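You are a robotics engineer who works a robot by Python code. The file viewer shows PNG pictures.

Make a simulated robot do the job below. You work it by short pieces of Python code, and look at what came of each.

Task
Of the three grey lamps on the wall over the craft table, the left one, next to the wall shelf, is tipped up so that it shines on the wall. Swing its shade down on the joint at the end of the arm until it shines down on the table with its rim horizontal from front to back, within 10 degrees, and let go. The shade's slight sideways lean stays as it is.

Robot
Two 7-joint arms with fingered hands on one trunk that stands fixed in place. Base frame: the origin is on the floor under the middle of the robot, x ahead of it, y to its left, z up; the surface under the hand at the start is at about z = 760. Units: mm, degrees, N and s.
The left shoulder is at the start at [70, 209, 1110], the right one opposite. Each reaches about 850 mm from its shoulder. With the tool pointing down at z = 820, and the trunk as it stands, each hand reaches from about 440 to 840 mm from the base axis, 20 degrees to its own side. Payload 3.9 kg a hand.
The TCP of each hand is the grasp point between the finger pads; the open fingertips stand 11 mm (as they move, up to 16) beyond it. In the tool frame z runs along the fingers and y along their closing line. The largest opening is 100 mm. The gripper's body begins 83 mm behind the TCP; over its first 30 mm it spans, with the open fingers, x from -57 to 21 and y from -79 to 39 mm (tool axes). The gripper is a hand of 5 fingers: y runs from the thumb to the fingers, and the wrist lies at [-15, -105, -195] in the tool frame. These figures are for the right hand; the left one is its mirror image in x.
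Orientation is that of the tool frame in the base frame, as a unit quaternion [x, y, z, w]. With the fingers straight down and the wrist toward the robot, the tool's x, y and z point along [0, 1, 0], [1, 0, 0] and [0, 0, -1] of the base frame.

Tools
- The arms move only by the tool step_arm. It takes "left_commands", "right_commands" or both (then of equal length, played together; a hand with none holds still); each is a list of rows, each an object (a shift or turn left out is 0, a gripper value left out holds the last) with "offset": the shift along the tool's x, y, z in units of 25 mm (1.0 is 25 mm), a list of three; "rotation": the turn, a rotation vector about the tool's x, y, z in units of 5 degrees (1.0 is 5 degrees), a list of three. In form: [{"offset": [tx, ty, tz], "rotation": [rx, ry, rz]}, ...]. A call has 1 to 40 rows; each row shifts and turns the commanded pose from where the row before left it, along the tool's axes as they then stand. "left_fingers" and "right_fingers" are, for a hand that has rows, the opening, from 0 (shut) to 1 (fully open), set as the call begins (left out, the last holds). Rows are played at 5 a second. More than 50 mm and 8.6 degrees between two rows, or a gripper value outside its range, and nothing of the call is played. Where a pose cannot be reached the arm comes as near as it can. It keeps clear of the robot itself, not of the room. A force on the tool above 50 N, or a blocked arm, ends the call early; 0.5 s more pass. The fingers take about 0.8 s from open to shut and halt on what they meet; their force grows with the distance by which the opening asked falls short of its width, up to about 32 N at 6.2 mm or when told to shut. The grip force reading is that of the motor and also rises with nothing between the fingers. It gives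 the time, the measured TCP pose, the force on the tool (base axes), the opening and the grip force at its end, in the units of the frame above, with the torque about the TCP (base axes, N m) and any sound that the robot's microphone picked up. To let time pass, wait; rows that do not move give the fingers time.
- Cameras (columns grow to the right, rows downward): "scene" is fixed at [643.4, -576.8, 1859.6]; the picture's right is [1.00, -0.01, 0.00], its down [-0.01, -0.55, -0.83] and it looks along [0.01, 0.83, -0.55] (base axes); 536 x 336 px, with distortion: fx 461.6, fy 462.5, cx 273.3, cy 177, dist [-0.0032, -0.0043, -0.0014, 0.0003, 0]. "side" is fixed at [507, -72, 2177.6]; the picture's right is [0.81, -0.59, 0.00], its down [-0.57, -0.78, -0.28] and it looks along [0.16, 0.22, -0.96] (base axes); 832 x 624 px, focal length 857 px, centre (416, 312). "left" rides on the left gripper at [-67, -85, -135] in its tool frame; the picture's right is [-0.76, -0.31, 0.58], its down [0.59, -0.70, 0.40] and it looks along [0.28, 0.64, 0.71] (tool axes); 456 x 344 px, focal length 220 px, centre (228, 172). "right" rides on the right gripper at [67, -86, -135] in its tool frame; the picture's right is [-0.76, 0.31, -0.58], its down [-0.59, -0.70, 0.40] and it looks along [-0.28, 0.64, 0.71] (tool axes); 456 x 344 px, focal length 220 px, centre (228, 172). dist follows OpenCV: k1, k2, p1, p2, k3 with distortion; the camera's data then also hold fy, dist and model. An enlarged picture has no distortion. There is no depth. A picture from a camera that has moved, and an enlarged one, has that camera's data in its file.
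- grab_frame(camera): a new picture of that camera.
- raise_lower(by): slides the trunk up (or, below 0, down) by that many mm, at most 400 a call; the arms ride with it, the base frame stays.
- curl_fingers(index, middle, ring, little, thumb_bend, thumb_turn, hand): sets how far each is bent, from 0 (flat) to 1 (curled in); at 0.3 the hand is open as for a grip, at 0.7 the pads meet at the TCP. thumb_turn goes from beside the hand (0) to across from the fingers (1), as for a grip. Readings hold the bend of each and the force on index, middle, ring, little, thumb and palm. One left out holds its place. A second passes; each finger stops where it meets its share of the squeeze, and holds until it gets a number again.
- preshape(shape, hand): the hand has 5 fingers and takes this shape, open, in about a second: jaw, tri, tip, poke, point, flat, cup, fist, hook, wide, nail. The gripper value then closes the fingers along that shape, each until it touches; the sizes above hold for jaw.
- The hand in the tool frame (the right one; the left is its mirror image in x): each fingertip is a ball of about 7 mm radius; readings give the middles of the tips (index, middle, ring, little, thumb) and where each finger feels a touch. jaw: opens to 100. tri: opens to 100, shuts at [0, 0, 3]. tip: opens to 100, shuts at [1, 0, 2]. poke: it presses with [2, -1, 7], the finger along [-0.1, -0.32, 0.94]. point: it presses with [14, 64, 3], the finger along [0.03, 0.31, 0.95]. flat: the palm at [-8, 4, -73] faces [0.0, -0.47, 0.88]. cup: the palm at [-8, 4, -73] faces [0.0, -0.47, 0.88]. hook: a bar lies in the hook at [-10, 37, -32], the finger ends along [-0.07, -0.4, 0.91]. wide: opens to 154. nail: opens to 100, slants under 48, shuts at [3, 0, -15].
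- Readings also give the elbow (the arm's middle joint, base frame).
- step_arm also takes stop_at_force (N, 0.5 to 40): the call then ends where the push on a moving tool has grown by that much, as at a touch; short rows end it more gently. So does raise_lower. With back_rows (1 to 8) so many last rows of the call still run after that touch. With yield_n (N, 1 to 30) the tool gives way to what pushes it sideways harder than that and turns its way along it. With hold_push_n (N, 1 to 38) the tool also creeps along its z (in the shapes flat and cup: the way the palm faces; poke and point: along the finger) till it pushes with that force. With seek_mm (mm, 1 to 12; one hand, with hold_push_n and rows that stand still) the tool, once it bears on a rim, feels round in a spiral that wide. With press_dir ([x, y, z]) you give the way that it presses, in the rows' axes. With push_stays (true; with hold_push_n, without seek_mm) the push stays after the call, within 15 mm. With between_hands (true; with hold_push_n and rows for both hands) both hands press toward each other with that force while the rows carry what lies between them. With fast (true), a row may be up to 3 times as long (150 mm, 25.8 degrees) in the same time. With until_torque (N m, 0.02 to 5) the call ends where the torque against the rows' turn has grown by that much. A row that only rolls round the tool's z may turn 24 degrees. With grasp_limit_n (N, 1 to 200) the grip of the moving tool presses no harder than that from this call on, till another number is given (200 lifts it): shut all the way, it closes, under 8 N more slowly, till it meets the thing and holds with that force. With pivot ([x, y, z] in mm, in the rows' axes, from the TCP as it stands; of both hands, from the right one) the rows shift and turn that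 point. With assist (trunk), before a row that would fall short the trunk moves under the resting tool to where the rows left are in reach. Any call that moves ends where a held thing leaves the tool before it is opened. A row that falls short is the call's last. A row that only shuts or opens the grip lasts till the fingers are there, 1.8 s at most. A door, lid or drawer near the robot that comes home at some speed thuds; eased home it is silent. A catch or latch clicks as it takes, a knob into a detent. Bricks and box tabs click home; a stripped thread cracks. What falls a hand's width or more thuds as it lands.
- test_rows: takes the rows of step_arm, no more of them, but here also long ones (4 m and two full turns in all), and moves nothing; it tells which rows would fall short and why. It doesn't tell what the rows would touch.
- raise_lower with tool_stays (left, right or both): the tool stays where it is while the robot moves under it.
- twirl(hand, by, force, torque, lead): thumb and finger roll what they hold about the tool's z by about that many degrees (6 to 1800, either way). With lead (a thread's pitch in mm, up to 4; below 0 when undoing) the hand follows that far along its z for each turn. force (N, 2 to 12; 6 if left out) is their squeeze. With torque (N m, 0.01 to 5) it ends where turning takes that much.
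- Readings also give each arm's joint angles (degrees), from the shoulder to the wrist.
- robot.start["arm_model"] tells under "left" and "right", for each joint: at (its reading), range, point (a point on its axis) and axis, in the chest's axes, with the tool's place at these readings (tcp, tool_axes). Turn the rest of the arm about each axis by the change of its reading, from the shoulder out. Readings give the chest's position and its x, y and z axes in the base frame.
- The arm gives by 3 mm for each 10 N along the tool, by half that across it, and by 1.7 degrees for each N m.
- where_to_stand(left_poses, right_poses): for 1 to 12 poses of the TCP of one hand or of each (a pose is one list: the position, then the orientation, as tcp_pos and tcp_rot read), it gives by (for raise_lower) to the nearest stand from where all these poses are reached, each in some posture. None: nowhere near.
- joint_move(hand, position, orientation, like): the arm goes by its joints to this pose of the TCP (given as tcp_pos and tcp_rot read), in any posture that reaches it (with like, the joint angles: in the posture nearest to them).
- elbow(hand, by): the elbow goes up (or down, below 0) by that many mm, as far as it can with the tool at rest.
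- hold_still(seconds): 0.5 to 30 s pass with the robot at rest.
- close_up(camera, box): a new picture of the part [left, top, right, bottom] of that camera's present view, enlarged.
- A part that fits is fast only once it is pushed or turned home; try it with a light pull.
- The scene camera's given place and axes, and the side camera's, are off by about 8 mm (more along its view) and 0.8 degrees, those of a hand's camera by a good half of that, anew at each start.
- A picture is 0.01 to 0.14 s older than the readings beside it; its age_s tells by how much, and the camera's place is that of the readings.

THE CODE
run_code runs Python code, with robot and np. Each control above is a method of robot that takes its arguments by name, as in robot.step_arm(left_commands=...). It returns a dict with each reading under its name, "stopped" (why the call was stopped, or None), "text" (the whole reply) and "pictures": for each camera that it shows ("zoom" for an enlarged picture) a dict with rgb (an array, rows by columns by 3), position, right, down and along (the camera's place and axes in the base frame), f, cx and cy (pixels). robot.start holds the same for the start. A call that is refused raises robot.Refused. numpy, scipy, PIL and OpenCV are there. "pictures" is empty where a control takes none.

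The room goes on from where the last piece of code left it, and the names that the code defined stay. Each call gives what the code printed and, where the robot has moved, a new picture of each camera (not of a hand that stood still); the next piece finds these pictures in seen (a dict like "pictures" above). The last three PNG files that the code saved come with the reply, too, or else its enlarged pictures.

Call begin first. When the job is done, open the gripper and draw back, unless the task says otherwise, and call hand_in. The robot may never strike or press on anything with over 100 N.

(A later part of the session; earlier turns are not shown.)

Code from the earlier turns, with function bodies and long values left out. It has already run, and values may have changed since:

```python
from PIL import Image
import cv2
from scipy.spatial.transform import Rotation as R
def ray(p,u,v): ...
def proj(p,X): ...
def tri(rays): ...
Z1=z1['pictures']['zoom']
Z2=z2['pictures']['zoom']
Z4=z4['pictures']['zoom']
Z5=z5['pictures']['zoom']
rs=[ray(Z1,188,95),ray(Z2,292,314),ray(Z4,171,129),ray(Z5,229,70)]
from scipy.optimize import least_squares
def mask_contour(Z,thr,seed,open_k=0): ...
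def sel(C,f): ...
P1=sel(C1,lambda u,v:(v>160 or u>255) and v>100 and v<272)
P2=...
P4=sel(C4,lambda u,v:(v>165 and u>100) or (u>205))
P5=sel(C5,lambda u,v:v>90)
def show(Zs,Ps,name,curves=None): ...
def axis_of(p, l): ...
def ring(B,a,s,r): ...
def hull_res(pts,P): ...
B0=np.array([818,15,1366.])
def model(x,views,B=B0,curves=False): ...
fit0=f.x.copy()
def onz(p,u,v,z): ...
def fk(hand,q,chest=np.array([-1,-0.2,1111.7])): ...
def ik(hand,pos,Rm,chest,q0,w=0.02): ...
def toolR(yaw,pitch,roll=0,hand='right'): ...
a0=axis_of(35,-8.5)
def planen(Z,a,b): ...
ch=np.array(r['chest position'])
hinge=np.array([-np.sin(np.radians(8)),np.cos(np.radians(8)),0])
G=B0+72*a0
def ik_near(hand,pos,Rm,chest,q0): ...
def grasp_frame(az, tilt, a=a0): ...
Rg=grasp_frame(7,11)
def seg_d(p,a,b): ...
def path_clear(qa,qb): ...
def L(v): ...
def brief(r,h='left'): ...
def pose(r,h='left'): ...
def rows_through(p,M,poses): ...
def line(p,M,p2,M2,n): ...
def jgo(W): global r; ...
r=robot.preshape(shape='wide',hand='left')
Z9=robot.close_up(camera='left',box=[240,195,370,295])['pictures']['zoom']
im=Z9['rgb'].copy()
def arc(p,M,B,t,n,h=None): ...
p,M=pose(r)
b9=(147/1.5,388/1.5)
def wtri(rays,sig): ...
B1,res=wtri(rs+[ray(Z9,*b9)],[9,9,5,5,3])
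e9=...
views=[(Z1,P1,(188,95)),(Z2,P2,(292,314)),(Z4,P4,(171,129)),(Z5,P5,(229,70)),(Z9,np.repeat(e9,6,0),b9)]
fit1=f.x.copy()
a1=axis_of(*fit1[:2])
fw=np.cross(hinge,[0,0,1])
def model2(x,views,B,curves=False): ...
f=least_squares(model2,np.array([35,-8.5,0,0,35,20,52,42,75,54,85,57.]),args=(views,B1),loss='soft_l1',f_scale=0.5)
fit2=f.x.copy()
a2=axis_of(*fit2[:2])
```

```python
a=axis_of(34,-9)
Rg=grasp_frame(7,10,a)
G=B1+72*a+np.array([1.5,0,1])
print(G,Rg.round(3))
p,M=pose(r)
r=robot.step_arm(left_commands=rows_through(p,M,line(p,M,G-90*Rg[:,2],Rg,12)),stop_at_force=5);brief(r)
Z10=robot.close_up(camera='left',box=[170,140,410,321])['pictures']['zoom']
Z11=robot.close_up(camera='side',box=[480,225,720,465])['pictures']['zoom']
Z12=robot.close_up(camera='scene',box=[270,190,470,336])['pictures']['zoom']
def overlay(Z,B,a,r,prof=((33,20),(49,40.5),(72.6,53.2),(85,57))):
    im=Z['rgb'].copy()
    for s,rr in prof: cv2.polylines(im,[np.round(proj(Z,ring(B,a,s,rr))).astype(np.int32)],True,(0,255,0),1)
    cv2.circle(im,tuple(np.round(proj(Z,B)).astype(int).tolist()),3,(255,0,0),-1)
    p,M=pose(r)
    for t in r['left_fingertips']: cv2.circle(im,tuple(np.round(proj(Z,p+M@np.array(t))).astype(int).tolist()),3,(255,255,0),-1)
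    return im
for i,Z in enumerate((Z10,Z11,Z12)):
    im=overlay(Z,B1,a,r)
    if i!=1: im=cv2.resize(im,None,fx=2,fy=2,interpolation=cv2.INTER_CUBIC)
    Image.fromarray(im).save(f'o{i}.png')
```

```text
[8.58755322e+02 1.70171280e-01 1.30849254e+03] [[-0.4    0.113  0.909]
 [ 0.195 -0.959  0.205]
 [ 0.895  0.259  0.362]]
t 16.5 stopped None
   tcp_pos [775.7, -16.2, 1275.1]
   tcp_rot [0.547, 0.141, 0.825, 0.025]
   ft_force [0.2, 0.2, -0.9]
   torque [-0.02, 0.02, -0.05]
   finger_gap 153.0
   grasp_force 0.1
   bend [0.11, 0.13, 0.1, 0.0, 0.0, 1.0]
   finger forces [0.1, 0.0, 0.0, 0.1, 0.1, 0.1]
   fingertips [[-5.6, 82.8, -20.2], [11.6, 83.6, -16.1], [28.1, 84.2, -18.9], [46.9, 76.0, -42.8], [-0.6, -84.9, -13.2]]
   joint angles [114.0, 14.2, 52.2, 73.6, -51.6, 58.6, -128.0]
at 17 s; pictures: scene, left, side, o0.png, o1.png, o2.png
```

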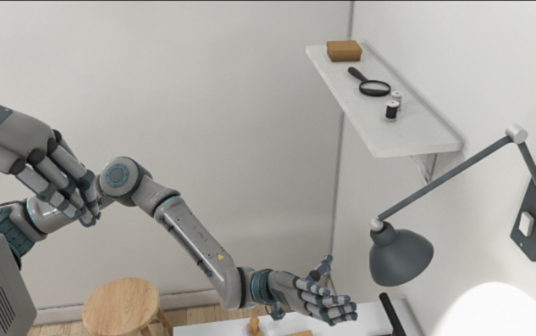

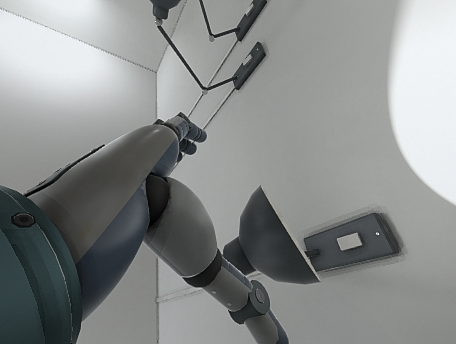

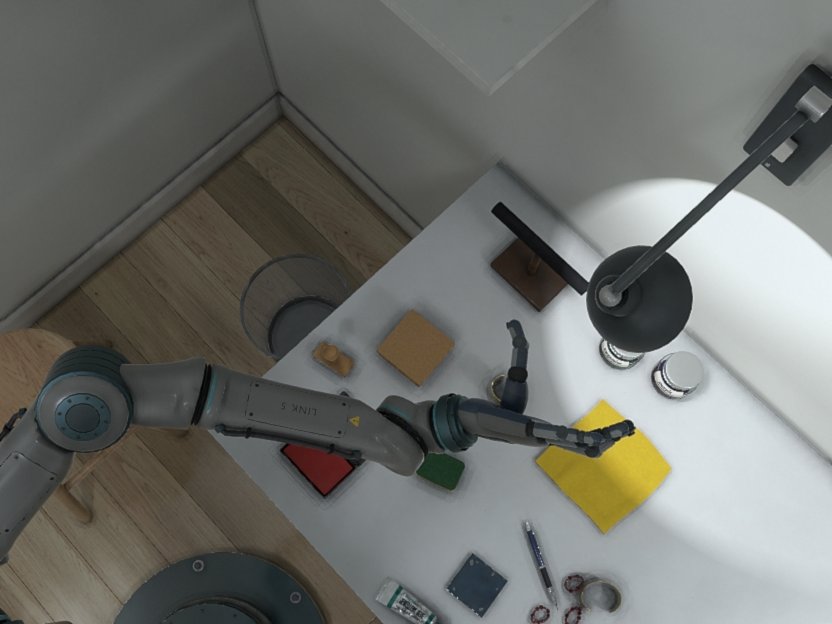

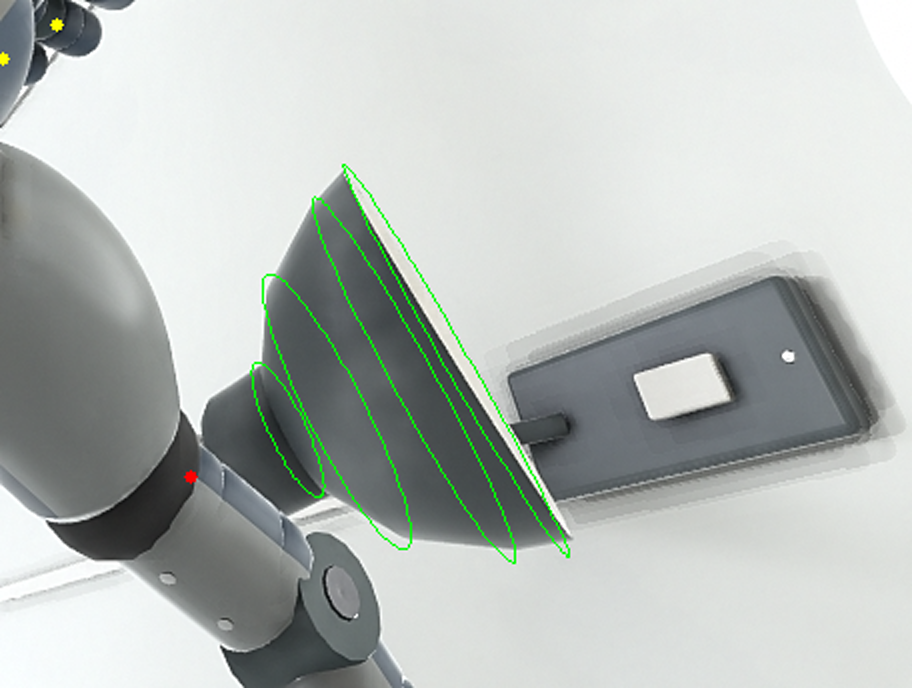

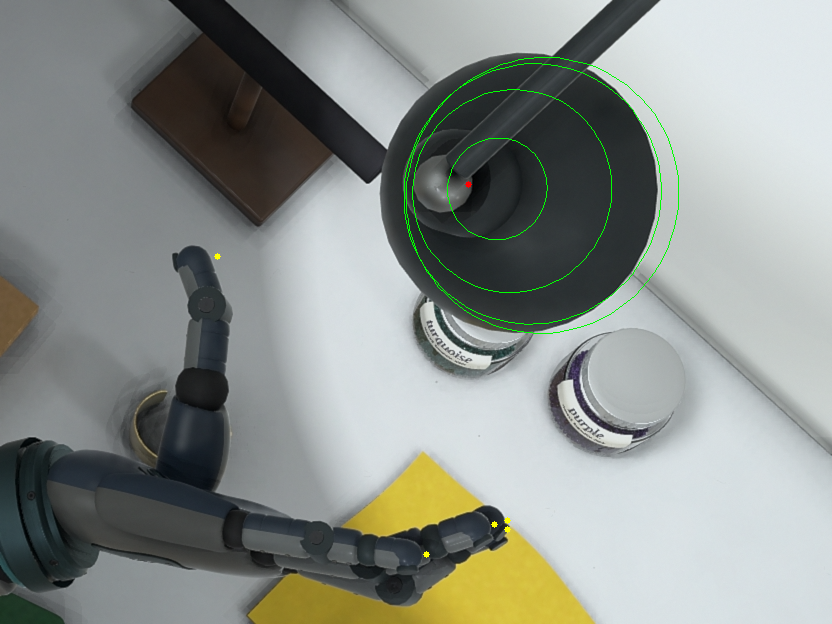

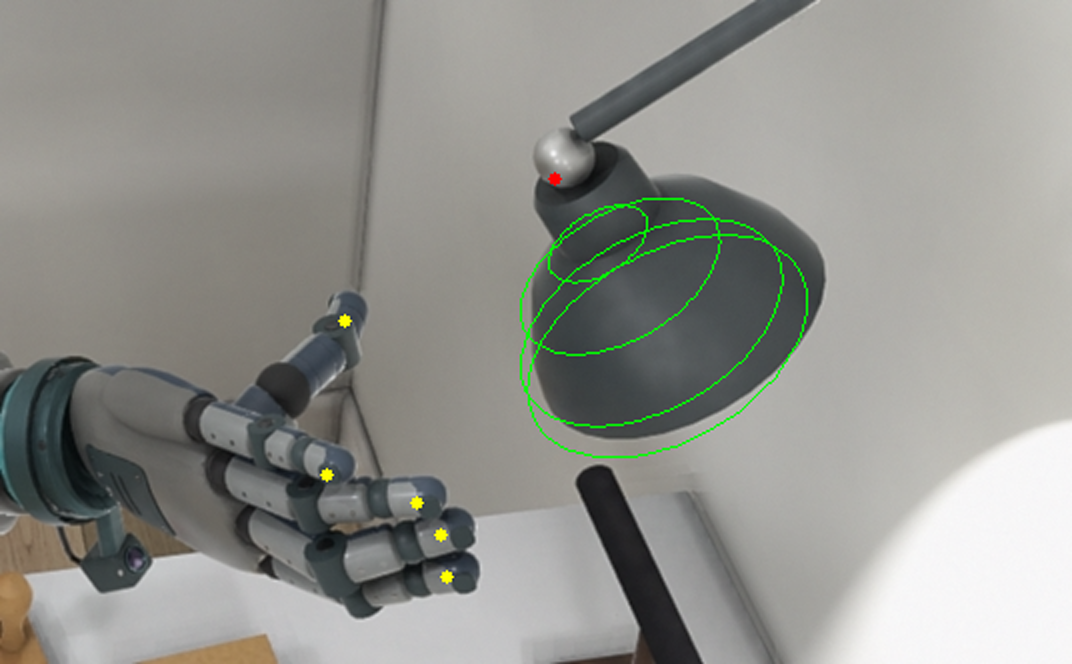

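```python
B2=np.array([817.5,11.5,1368.5])
G=B2+73*a+np.array([1.5,0,1])+3*Rg[:,2]
p,M=pose(r)
rows=rows_through(p,M,line(p,M,G,Rg,14))
print(G,robot.test_rows(left_commands=rows)['text'])
r=robot.step_arm(left_commands=rows,stop_at_force=3);brief(r);print(r['text'][-600:])
def look():
    global Zl,Zs,Zc
    Zl=robot.close_up(camera='left',box=[130,90,410,301])['pictures']['zoom']
    Zs=robot.close_up(camera='side',box=[500,200,740,420])['pictures']['zoom']
    Zc=robot.close_up(camera='scene',box=[300,190,470,336])['pictures']['zoom']
    for i,Z in enumerate((Zl,Zs,Zc)):
        im=Z['rgb']
        if i!=1: im=cv2.resize(im,None,fx=2,fy=2,interpolation=cv2.INTER_CUBIC)
        Image.fromarray(im).save(f'o{i}.png')
look()
```

```text
[8.62046433e+02 6.95429739e-01 1.31081164e+03] every row is in reach
left fingertips at the last pose, as now bent (base frame): [[856.0, -85.0, 1321.0], [853.0, -82.0, 1338.0], [844.0, -79.0, 1352.0], [814.0, -72.0, 1358.0], [840.0, 79.0, 1284.0]]
t 20.7 stopped None
   tcp_pos [862.0, -0.8, 1311.3]
   tcp_rot [0.548, 0.141, 0.824, 0.025]
   ft_force [-0.8, 0.0, 0.5]
   torque [-0.02, 0.0, -0.01]
   finger_gap 153.0
   grasp_force 0.0
   bend [0.11, 0.13, 0.1, 0.0, 0.0, 1.0]
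   finger forces [0.1, 0.0, 0.1, 0.0, 0.0, 0.1]
   fingertips [[-5.6, 82.8, -20.2], [11.6, 83.6, -16.1], [28.1, 84.2, -18.9], [46.9, 76.0, -42.8], [-0.6, -84.9, -13.2]]
   joint angles [105.2, 0.4, 49.7, 34.3, -61.8, 39.7, -96.9]

right_finger_gap: 100.0
right_grasp_force: 0.0
right_shape: jaw
right_bend: [0.3, 0.3, 0.3, 0.3, 0.3, 0.98]
right_finger forces: [0.1, 0.0, 0.0, 0.1, 0.0, 0.1]
right_fingertips: [[5.9, 54.9, 0.3], [-10.6, 57.1, 4.1], [-27.9, 56.7, 0.0], [-43.3, 52.8, -20.8], [-0.3, -58.3, 3.1]]
right_joint angles: [169.6, 20.5, 62.2, 47.2, 0.9, -141.1, 77.9]
right_elbow: [133.2, -282.8, 1471.1]
left joints allow a turn about the tool's z of: [50.0, -10.0]
trunk travel left (down, up): [-837.0, 3.0]
chest position: [0.2, 0.9, 1195.8]
chest axes: [[1.0, 0.0, -0.0002], [0.0, 1.0, 0.0002], [0.0002, -0.0002, 1.0]]
at 21 s; pictures: scene, left, side, o0.png, o1.png, o2.png
```

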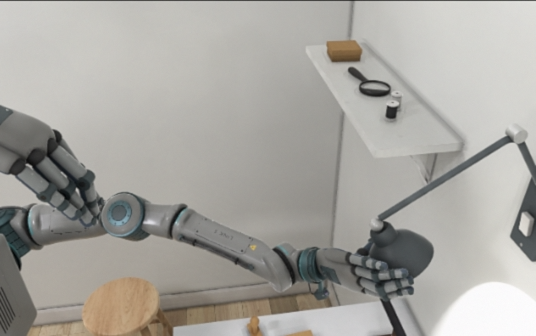

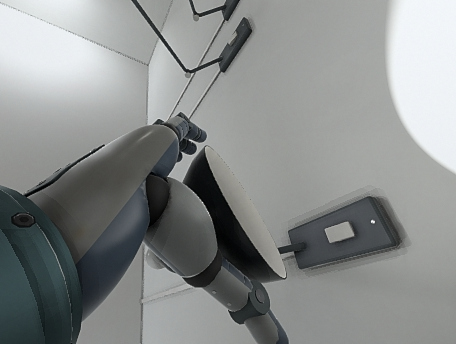

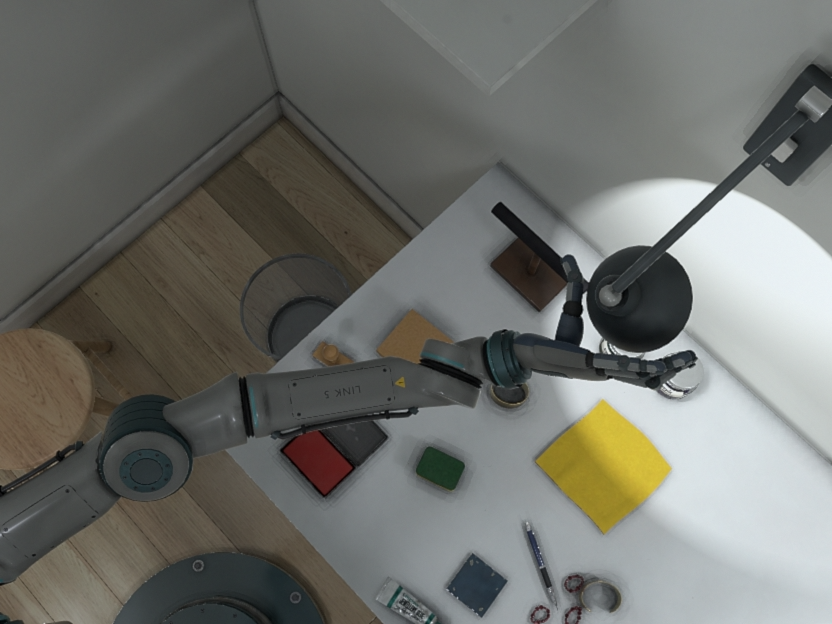

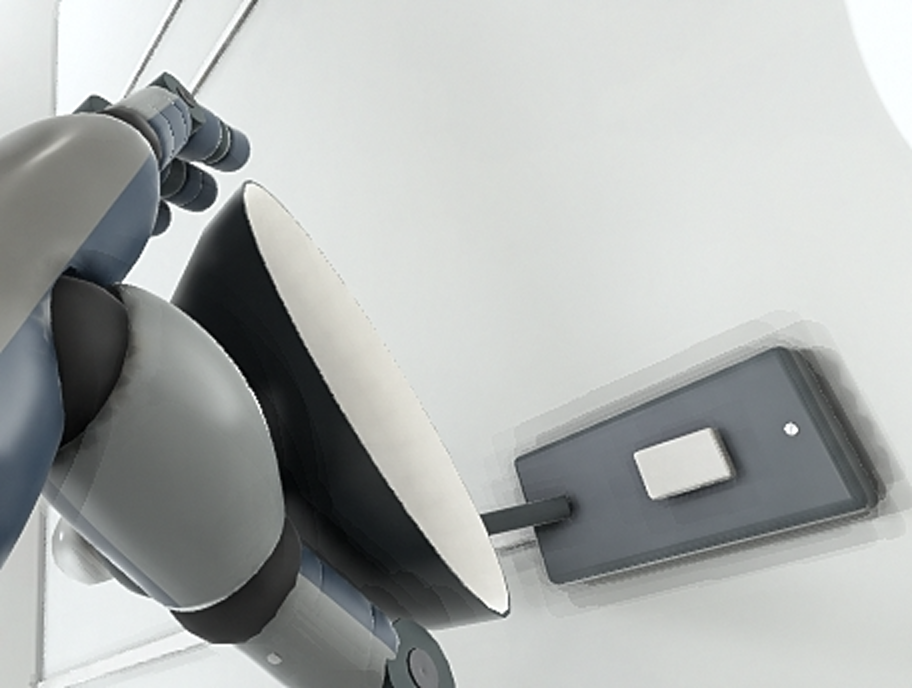

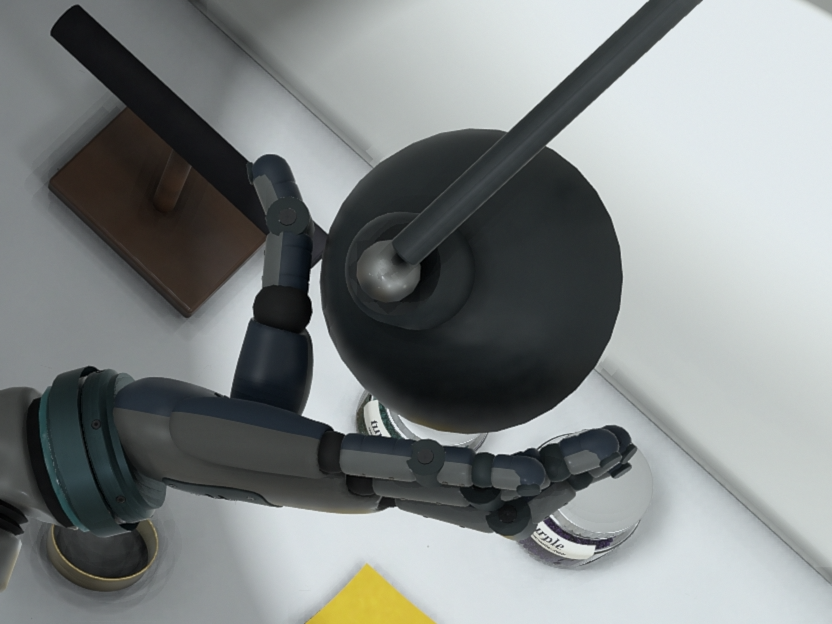

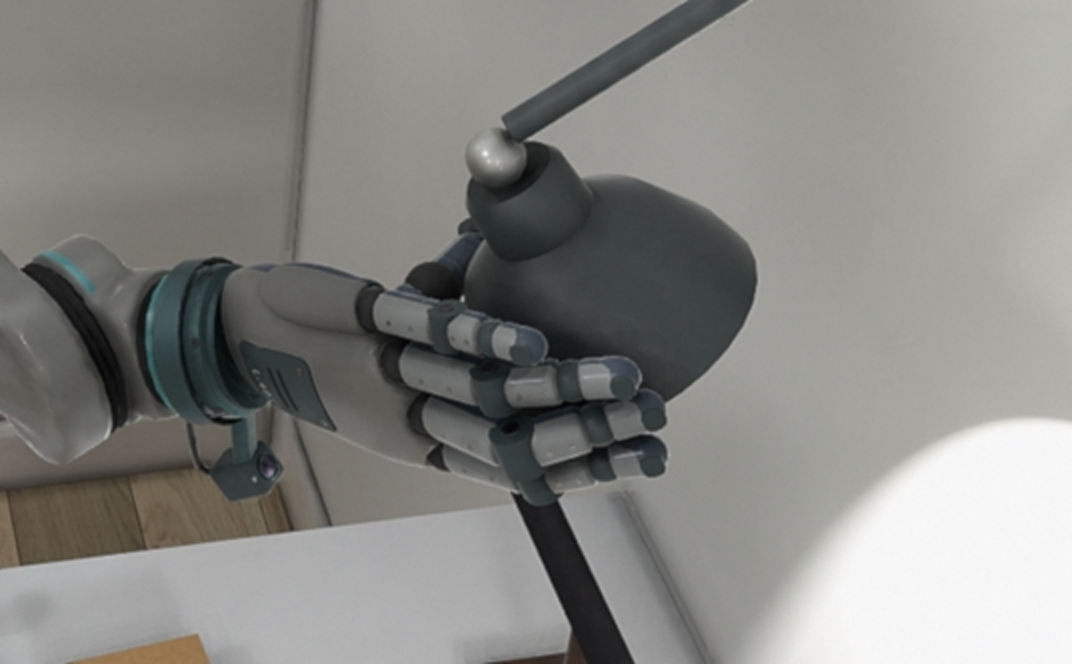

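```python
still=[{'offset':[0,0,0],'rotation':[0,0,0]}]
def touch(r):
    for l in r['text'].split('\n'):
        if ('touch' in l or 'sound' in l or 'feel' in l): print('  >',l)
for g in (0.85,0.75,0.68):
    r=robot.step_arm(left_commands=still*4,left_fingers=g,grasp_limit_n=6);brief(r);touch(r)
    if max(r['left_finger forces'])>1.5: break
look()
```

```text
t 22.6 stopped None
   tcp_pos [861.5, -0.9, 1311.4]
   tcp_rot [0.547, 0.141, 0.825, 0.025]
   ft_force [0.0, 0.3, -0.2]
   torque [-0.02, 0.0, 0.05]
   finger_gap 132.1
   grasp_force 0.0
   bend [0.22, 0.2, 0.2, 0.12, 0.04, 1.0]
   finger forces [0.1, 0.1, 0.0, 0.0, 0.0, 0.2]
   fingertips [[-5.5, 70.4, -10.2], [11.4, 73.5, -7.7], [28.7, 72.0, -9.1], [43.9, 67.0, -30.7], [-0.1, -66.1, -0.8]]
   joint angles [105.2, 0.4, 49.8, 34.4, -61.7, 39.8, -97.0]
t 24.5 stopped None
   tcp_pos [861.5, -0.7, 1311.5]
   tcp_rot [0.547, 0.141, 0.825, 0.025]
   ft_force [0.1, -0.3, -0.7]
   torque [0.05, 0.04, 0.0]
   finger_gap 115.9
   grasp_force 0.0
   bend [0.26, 0.26, 0.25, 0.21, 0.02, 1.0]
   finger forces [0.2, 0.0, 0.0, 0.1, 0.0, 0.1]
   fingertips [[-6.0, 63.9, -4.6], [11.0, 63.7, -0.8], [27.2, 64.4, -3.9], [43.3, 59.8, -25.6], [-0.1, -66.1, -0.8]]
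   joint angles [105.2, 0.4, 49.8, 34.4, -61.7, 39.8, -97.0]
t 25.8 stopped None
   tcp_pos [860.4, 0.1, 1311.5]
   tcp_rot [0.547, 0.142, 0.825, 0.025]
   ft_force [-4.0, 0.6, -0.3]
   torque [-0.02, -0.01, 0.07]
   finger_gap 106.4
   grasp_force 5.6
   bend [0.26, 0.29, 0.31, 0.33, 0.2, 0.98]
   finger forces [6.0, 0.1, 0.1, 0.1, 7.5, 0.0]
   fingertips [[-5.7, 62.6, -3.9], [10.8, 57.5, 2.6], [27.4, 56.6, 0.2], [42.5, 51.6, -20.1], [0.1, -60.1, 2.2]]
   joint angles [105.3, 0.5, 49.9, 34.7, -61.3, 39.8, -97.8]
   left_touch [[-8.3, 51.1, -19.3], None, None, None, [-0.9, -55.1, 2.1]]
  > left_touch: [[-8.3, 51.1, -19.3], -, -, -, [-0.9, -55.1, 2.1]]
at 26 s; pictures: scene, left, side, o0.png, o1.png, o2.png
```

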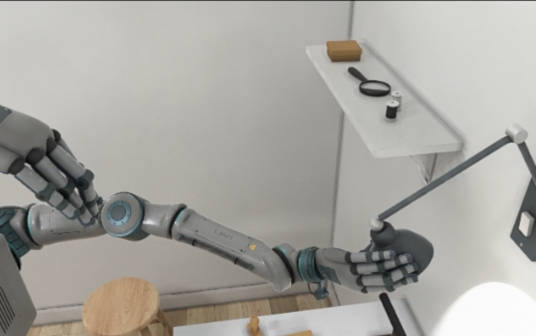

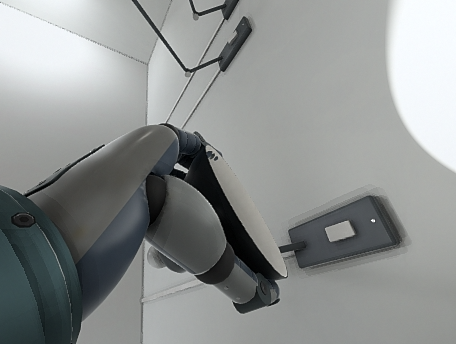

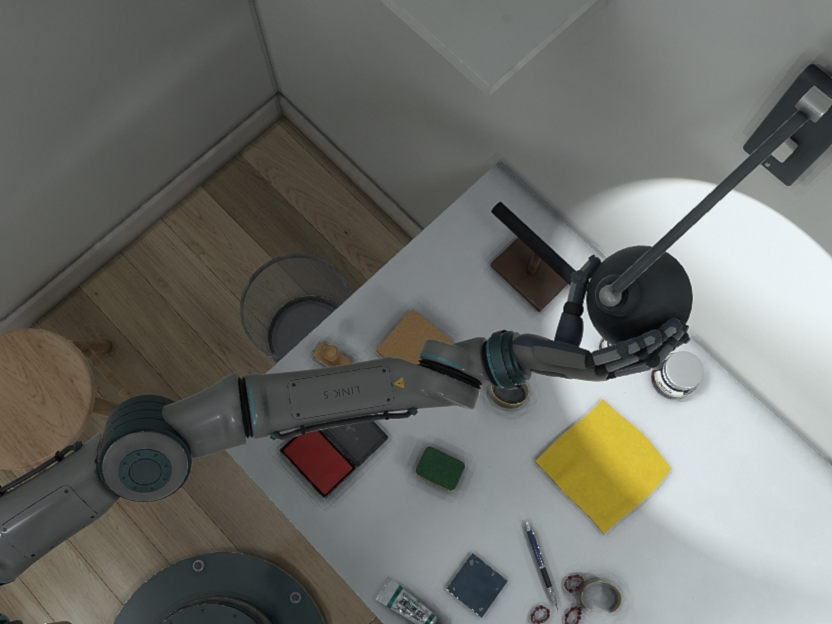

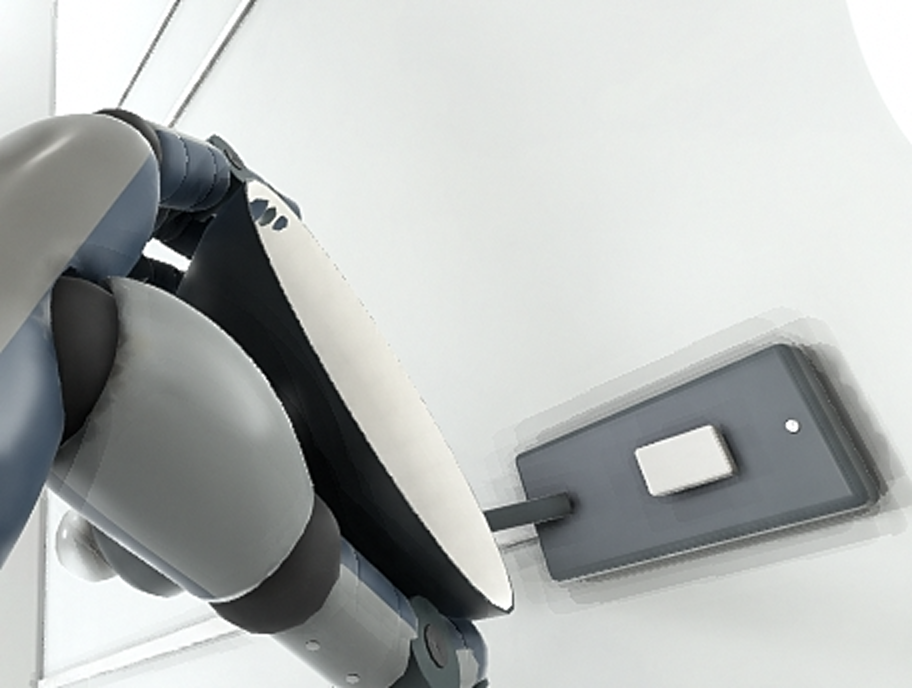

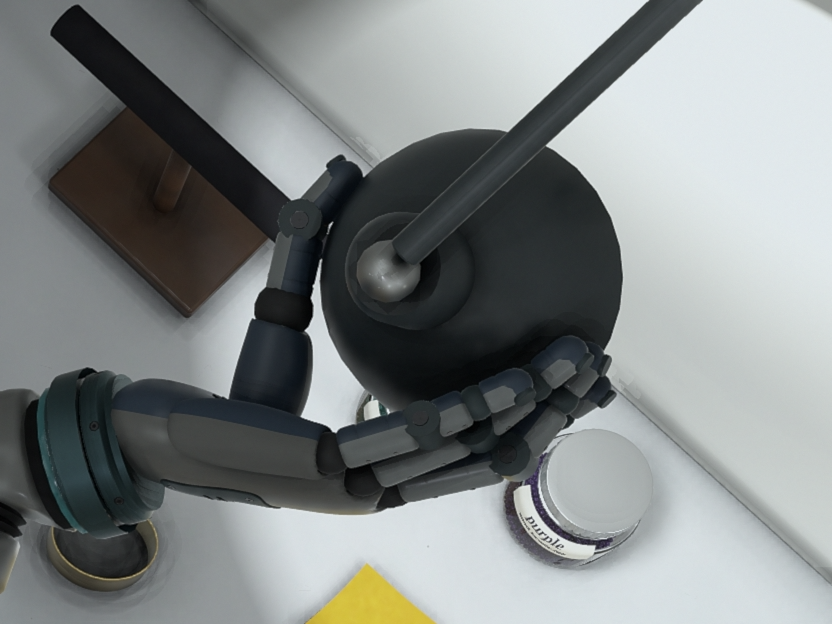

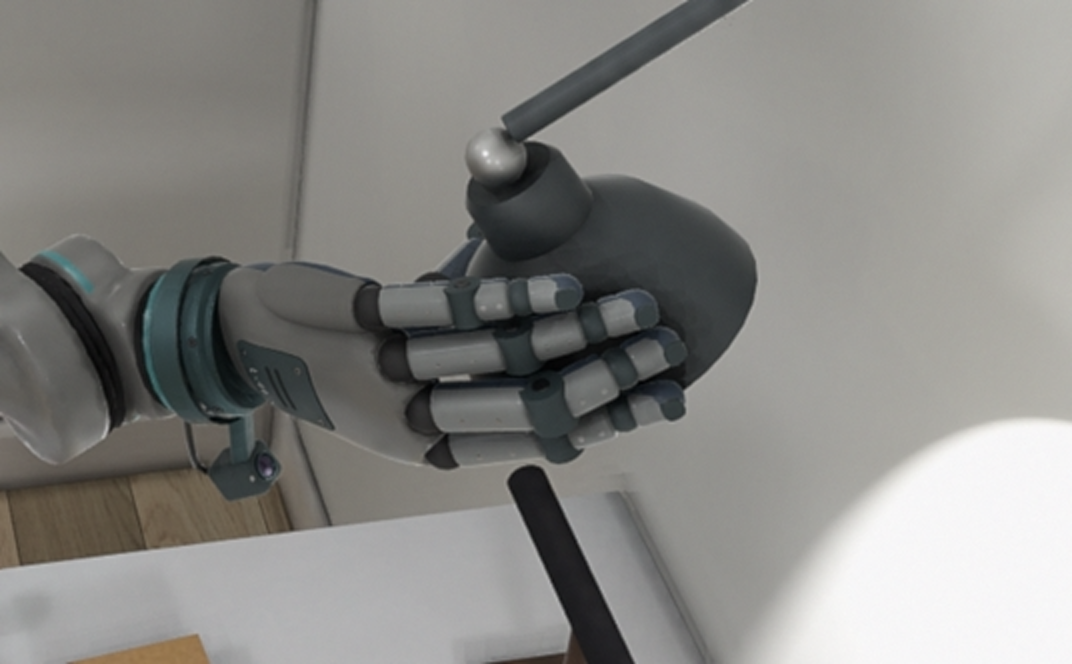

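```python
r=robot.step_arm(left_commands=still*6,left_fingers=0.5,grasp_limit_n=14);brief(r)
pc,Mc=G.copy(),Rg.copy()
def swing(t,n,**kw):
    global r,pc,Mc
    ps=arc(pc,Mc,B2,t,n)
    rows=rows_through(pc,Mc,ps)
    tt=robot.test_rows(left_commands=rows)['text'].split('\n')[0];print(tt)
    if 'every row' not in tt: return
    r=robot.step_arm(left_commands=rows+still*2,**kw);brief(r)
    if r['stopped'] is None: pc,Mc=ps[-1]
    else: pc,Mc=pose(r)
    p,M=pose(r);print('  cmd',pc.round(1),'turned',np.degrees(R.from_matrix(M@Rg.T).as_rotvec()).round(1))
swing(6,6,stop_at_force=15)
look()
```

```text
t 27.2 stopped None
   tcp_pos [860.4, 1.1, 1311.9]
   tcp_rot [0.548, 0.144, 0.824, 0.026]
   ft_force [-5.8, 1.8, -0.5]
   torque [-0.12, 0.03, 0.15]
   finger_gap 101.9
   grasp_force 13.6
   bend [0.26, 0.32, 0.31, 0.33, 0.32, 0.98]
   finger forces [11.8, 0.6, 0.0, 0.0, 15.4, 0.1]
   fingertips [[-5.7, 62.6, -3.9], [11.3, 55.1, 3.3], [27.4, 56.6, 0.2], [42.5, 51.6, -20.1], [0.6, -58.6, 2.1]]
   joint angles [105.3, 0.6, 50.1, 35.0, -60.9, 39.9, -98.2]
   left_touch [[-8.9, 51.3, -21.0], [8.3, 50.1, 2.9], None, None, [-1.1, -54.0, 2.8]]
every row is in reach
t 29.0 stopped None
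   tcp_pos [856.8, 0.5, 1310.8]
   tcp_rot [0.584, 0.152, 0.797, 0.021]
   ft_force [-0.9, 1.5, 4.9]
   torque [0.06, 0.05, 0.09]
   finger_gap 97.6
   grasp_force 14.3
   bend [0.27, 0.32, 0.31, 0.33, 0.32, 0.99]
   finger forces [9.2, 1.5, 0.0, 0.1, 12.2, 0.1]
   fingertips [[-5.0, 62.4, -2.2], [11.3, 55.1, 3.3], [27.4, 56.6, 0.2], [42.5, 51.6, -20.1], [3.4, -55.3, 3.5]]
   joint angles [108.0, 4.6, 54.5, 42.8, -53.8, 34.9, -104.3]
   left_touch [[-7.4, 52.0, -14.7], [8.7, 51.1, 2.5], None, None, [1.0, -50.5, 4.3]]
  cmd [ 8.5580e+02 -2.0000e-01  1.3067e+03] turned [-1.2  5.3  0.4]
at 29 s; pictures: scene, left, side, o0.png, o1.png, o2.png
```

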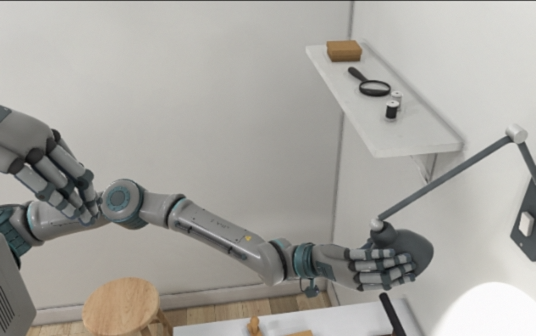

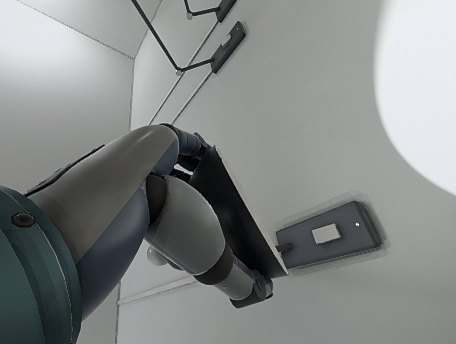

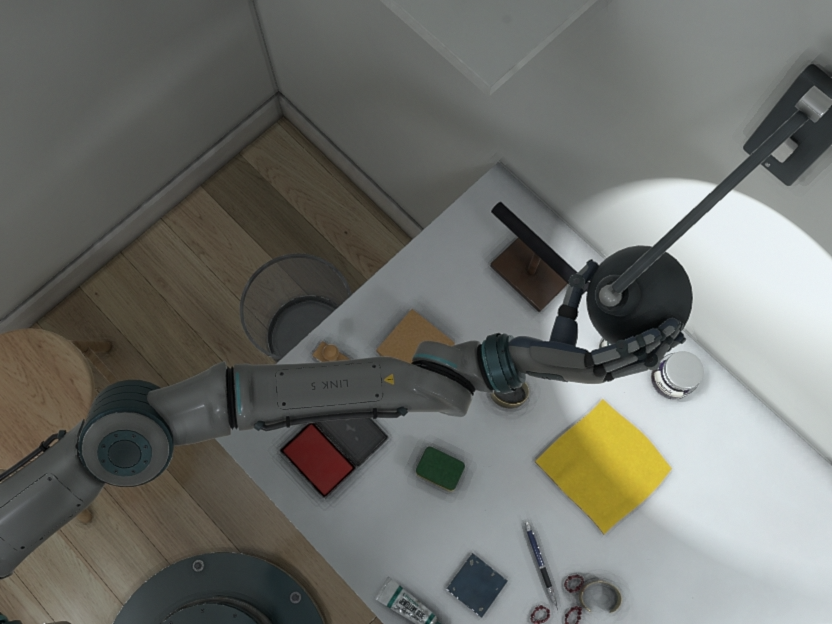

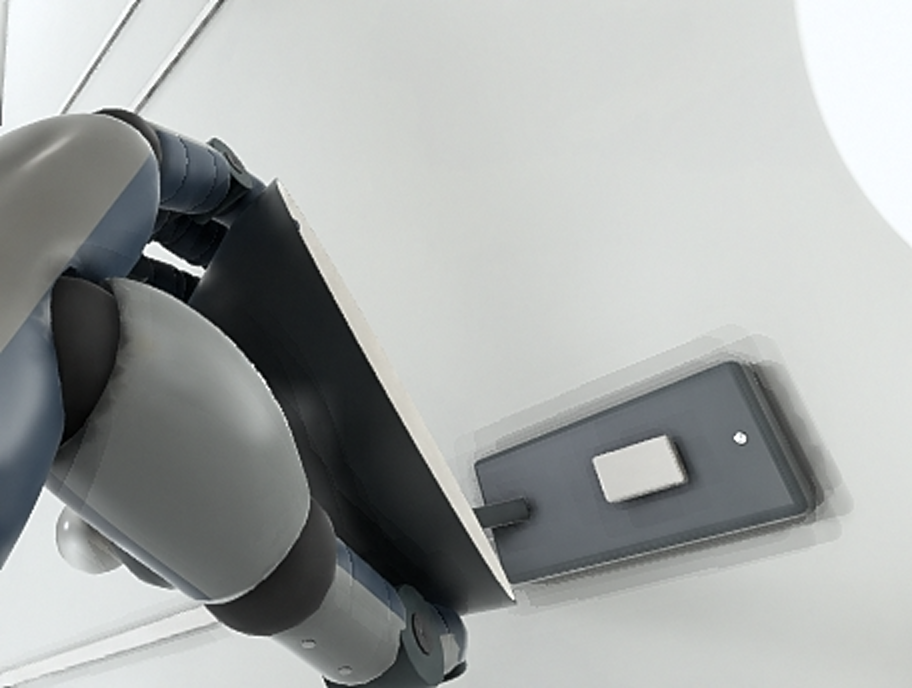

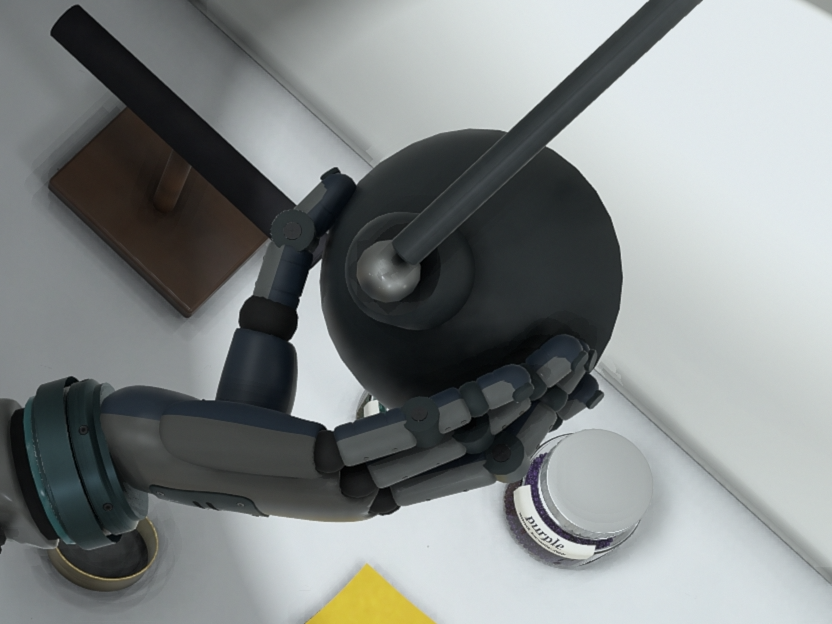

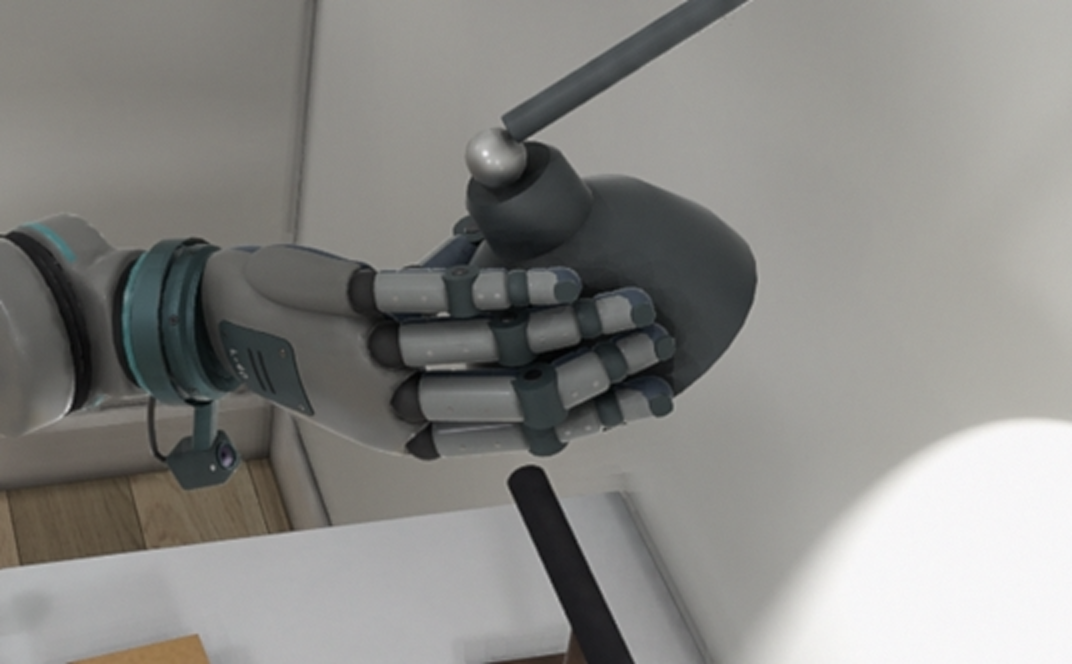

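```python
r=robot.step_arm(left_commands=still*6,left_fingers=1.0);brief(r)
p,M=pose(r)
for az,tilt,s,dz in ((8,20,66,18),(12,20,64,18),(12,17,62,18),(14,22,62,20),(10,22,64,24)):
    R2=grasp_frame(az,tilt,a);G2=B2+s*a+np.array([1.5,0,1])+dz*R2[:,2]
    q,e=ik_near('left',G2,R2,ch,np.array(r['left_joint angles']))
    print(az,tilt,s,dz,G2.round(0),q.round(0),round(e,1),robot.test_rows(left_commands=rows_through(p,M,line(p,M,G2,R2,8)+arc(G2,R2,B2,34,17)))['text'].split('\n')[0])
```

```text
t 32.2 stopped None
   tcp_pos [857.3, 0.0, 1310.9]
   tcp_rot [0.583, 0.151, 0.798, 0.019]
   ft_force [-1.0, 0.7, -0.5]
   torque [0.02, -0.03, 0.01]
   finger_gap 153.6
   grasp_force 0.2
   bend [0.1, 0.13, 0.1, 0.0, 0.0, 1.0]
   finger forces [0.0, 0.1, 0.0, 0.0, 0.0, 0.0]
   fingertips [[-6.1, 82.7, -19.5], [11.7, 83.7, -15.9], [27.5, 83.8, -20.4], [47.6, 75.5, -43.3], [-0.7, -85.0, -14.2]]
   joint angles [108.2, 4.6, 54.3, 43.0, -53.6, 35.1, -104.7]
8 20 66 18 [ 873.    4. 1319.] [107.   1.  53.  32. -63.  25. -84.] 0.0 every row is in reach
12 20 64 18 [ 871.    6. 1320.] [107.   2.  57.  34. -50.  25. -99.] 0.0 every row is in reach
12 17 62 18 [ 870.    6. 1323.] [ 107.    1.   56.   34.  -51.   29. -101.] 0.0 every row is in reach
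14 22 62 20 [ 872.    7. 1321.] [ 108.    1.   57.   34.  -43.   24. -103.] 0.0 every row is in reach
10 22 64 24 [ 878.    6. 1321.] [107.  -0.  55.  29. -62.  21. -82.] 0.0 every row is in reach
at 32 s; pictures: scene, left, side
```

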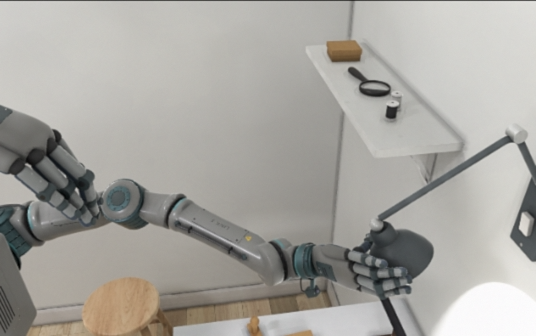

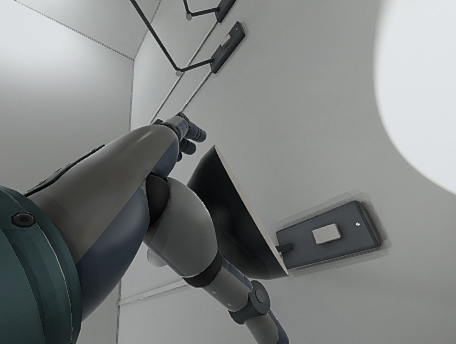

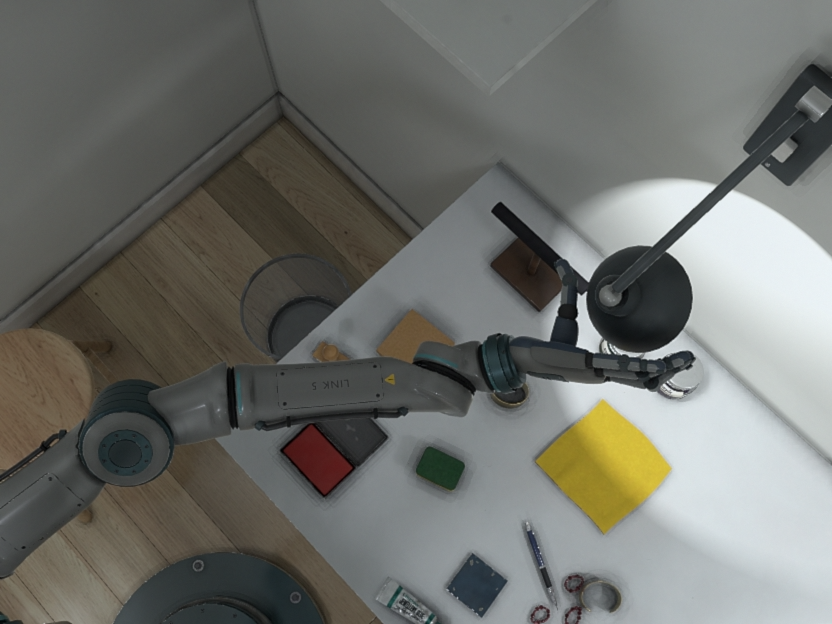

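```python
R2=grasp_frame(11,20,a);G2=B2+64*a+np.array([1.5,0,1])+20*R2[:,2]
Gm=G2-18*R2[:,2]
r=robot.step_arm(left_commands=rows_through(p,M,line(p,M,Gm,R2,4)+line(Gm,R2,G2,R2,9))+still*2,stop_at_force=2.5);brief(r);print(G2)
look()
```

```text
t 35.4 stopped None
   tcp_pos [871.8, 4.6, 1316.0]
   tcp_rot [0.619, 0.169, 0.766, 0.03]
   ft_force [0.0, -0.4, -0.2]
   torque [-0.02, 0.02, 0.0]
   finger_gap 153.6
   grasp_force 0.0
   bend [0.1, 0.13, 0.1, 0.0, 0.0, 1.0]
   finger forces [0.1, 0.0, 0.1, 0.0, 0.0, 0.0]
   fingertips [[-6.1, 82.7, -19.5], [11.7, 83.7, -15.9], [27.5, 83.8, -20.4], [47.6, 75.5, -43.3], [-0.7, -85.0, -14.2]]
   joint angles [106.9, 1.6, 56.2, 34.0, -54.3, 25.0, -94.0]
[ 873.4626        6.09623972 1320.75375765]
at 35 s; pictures: scene, left, side, o0.png, o1.png, o2.png
```

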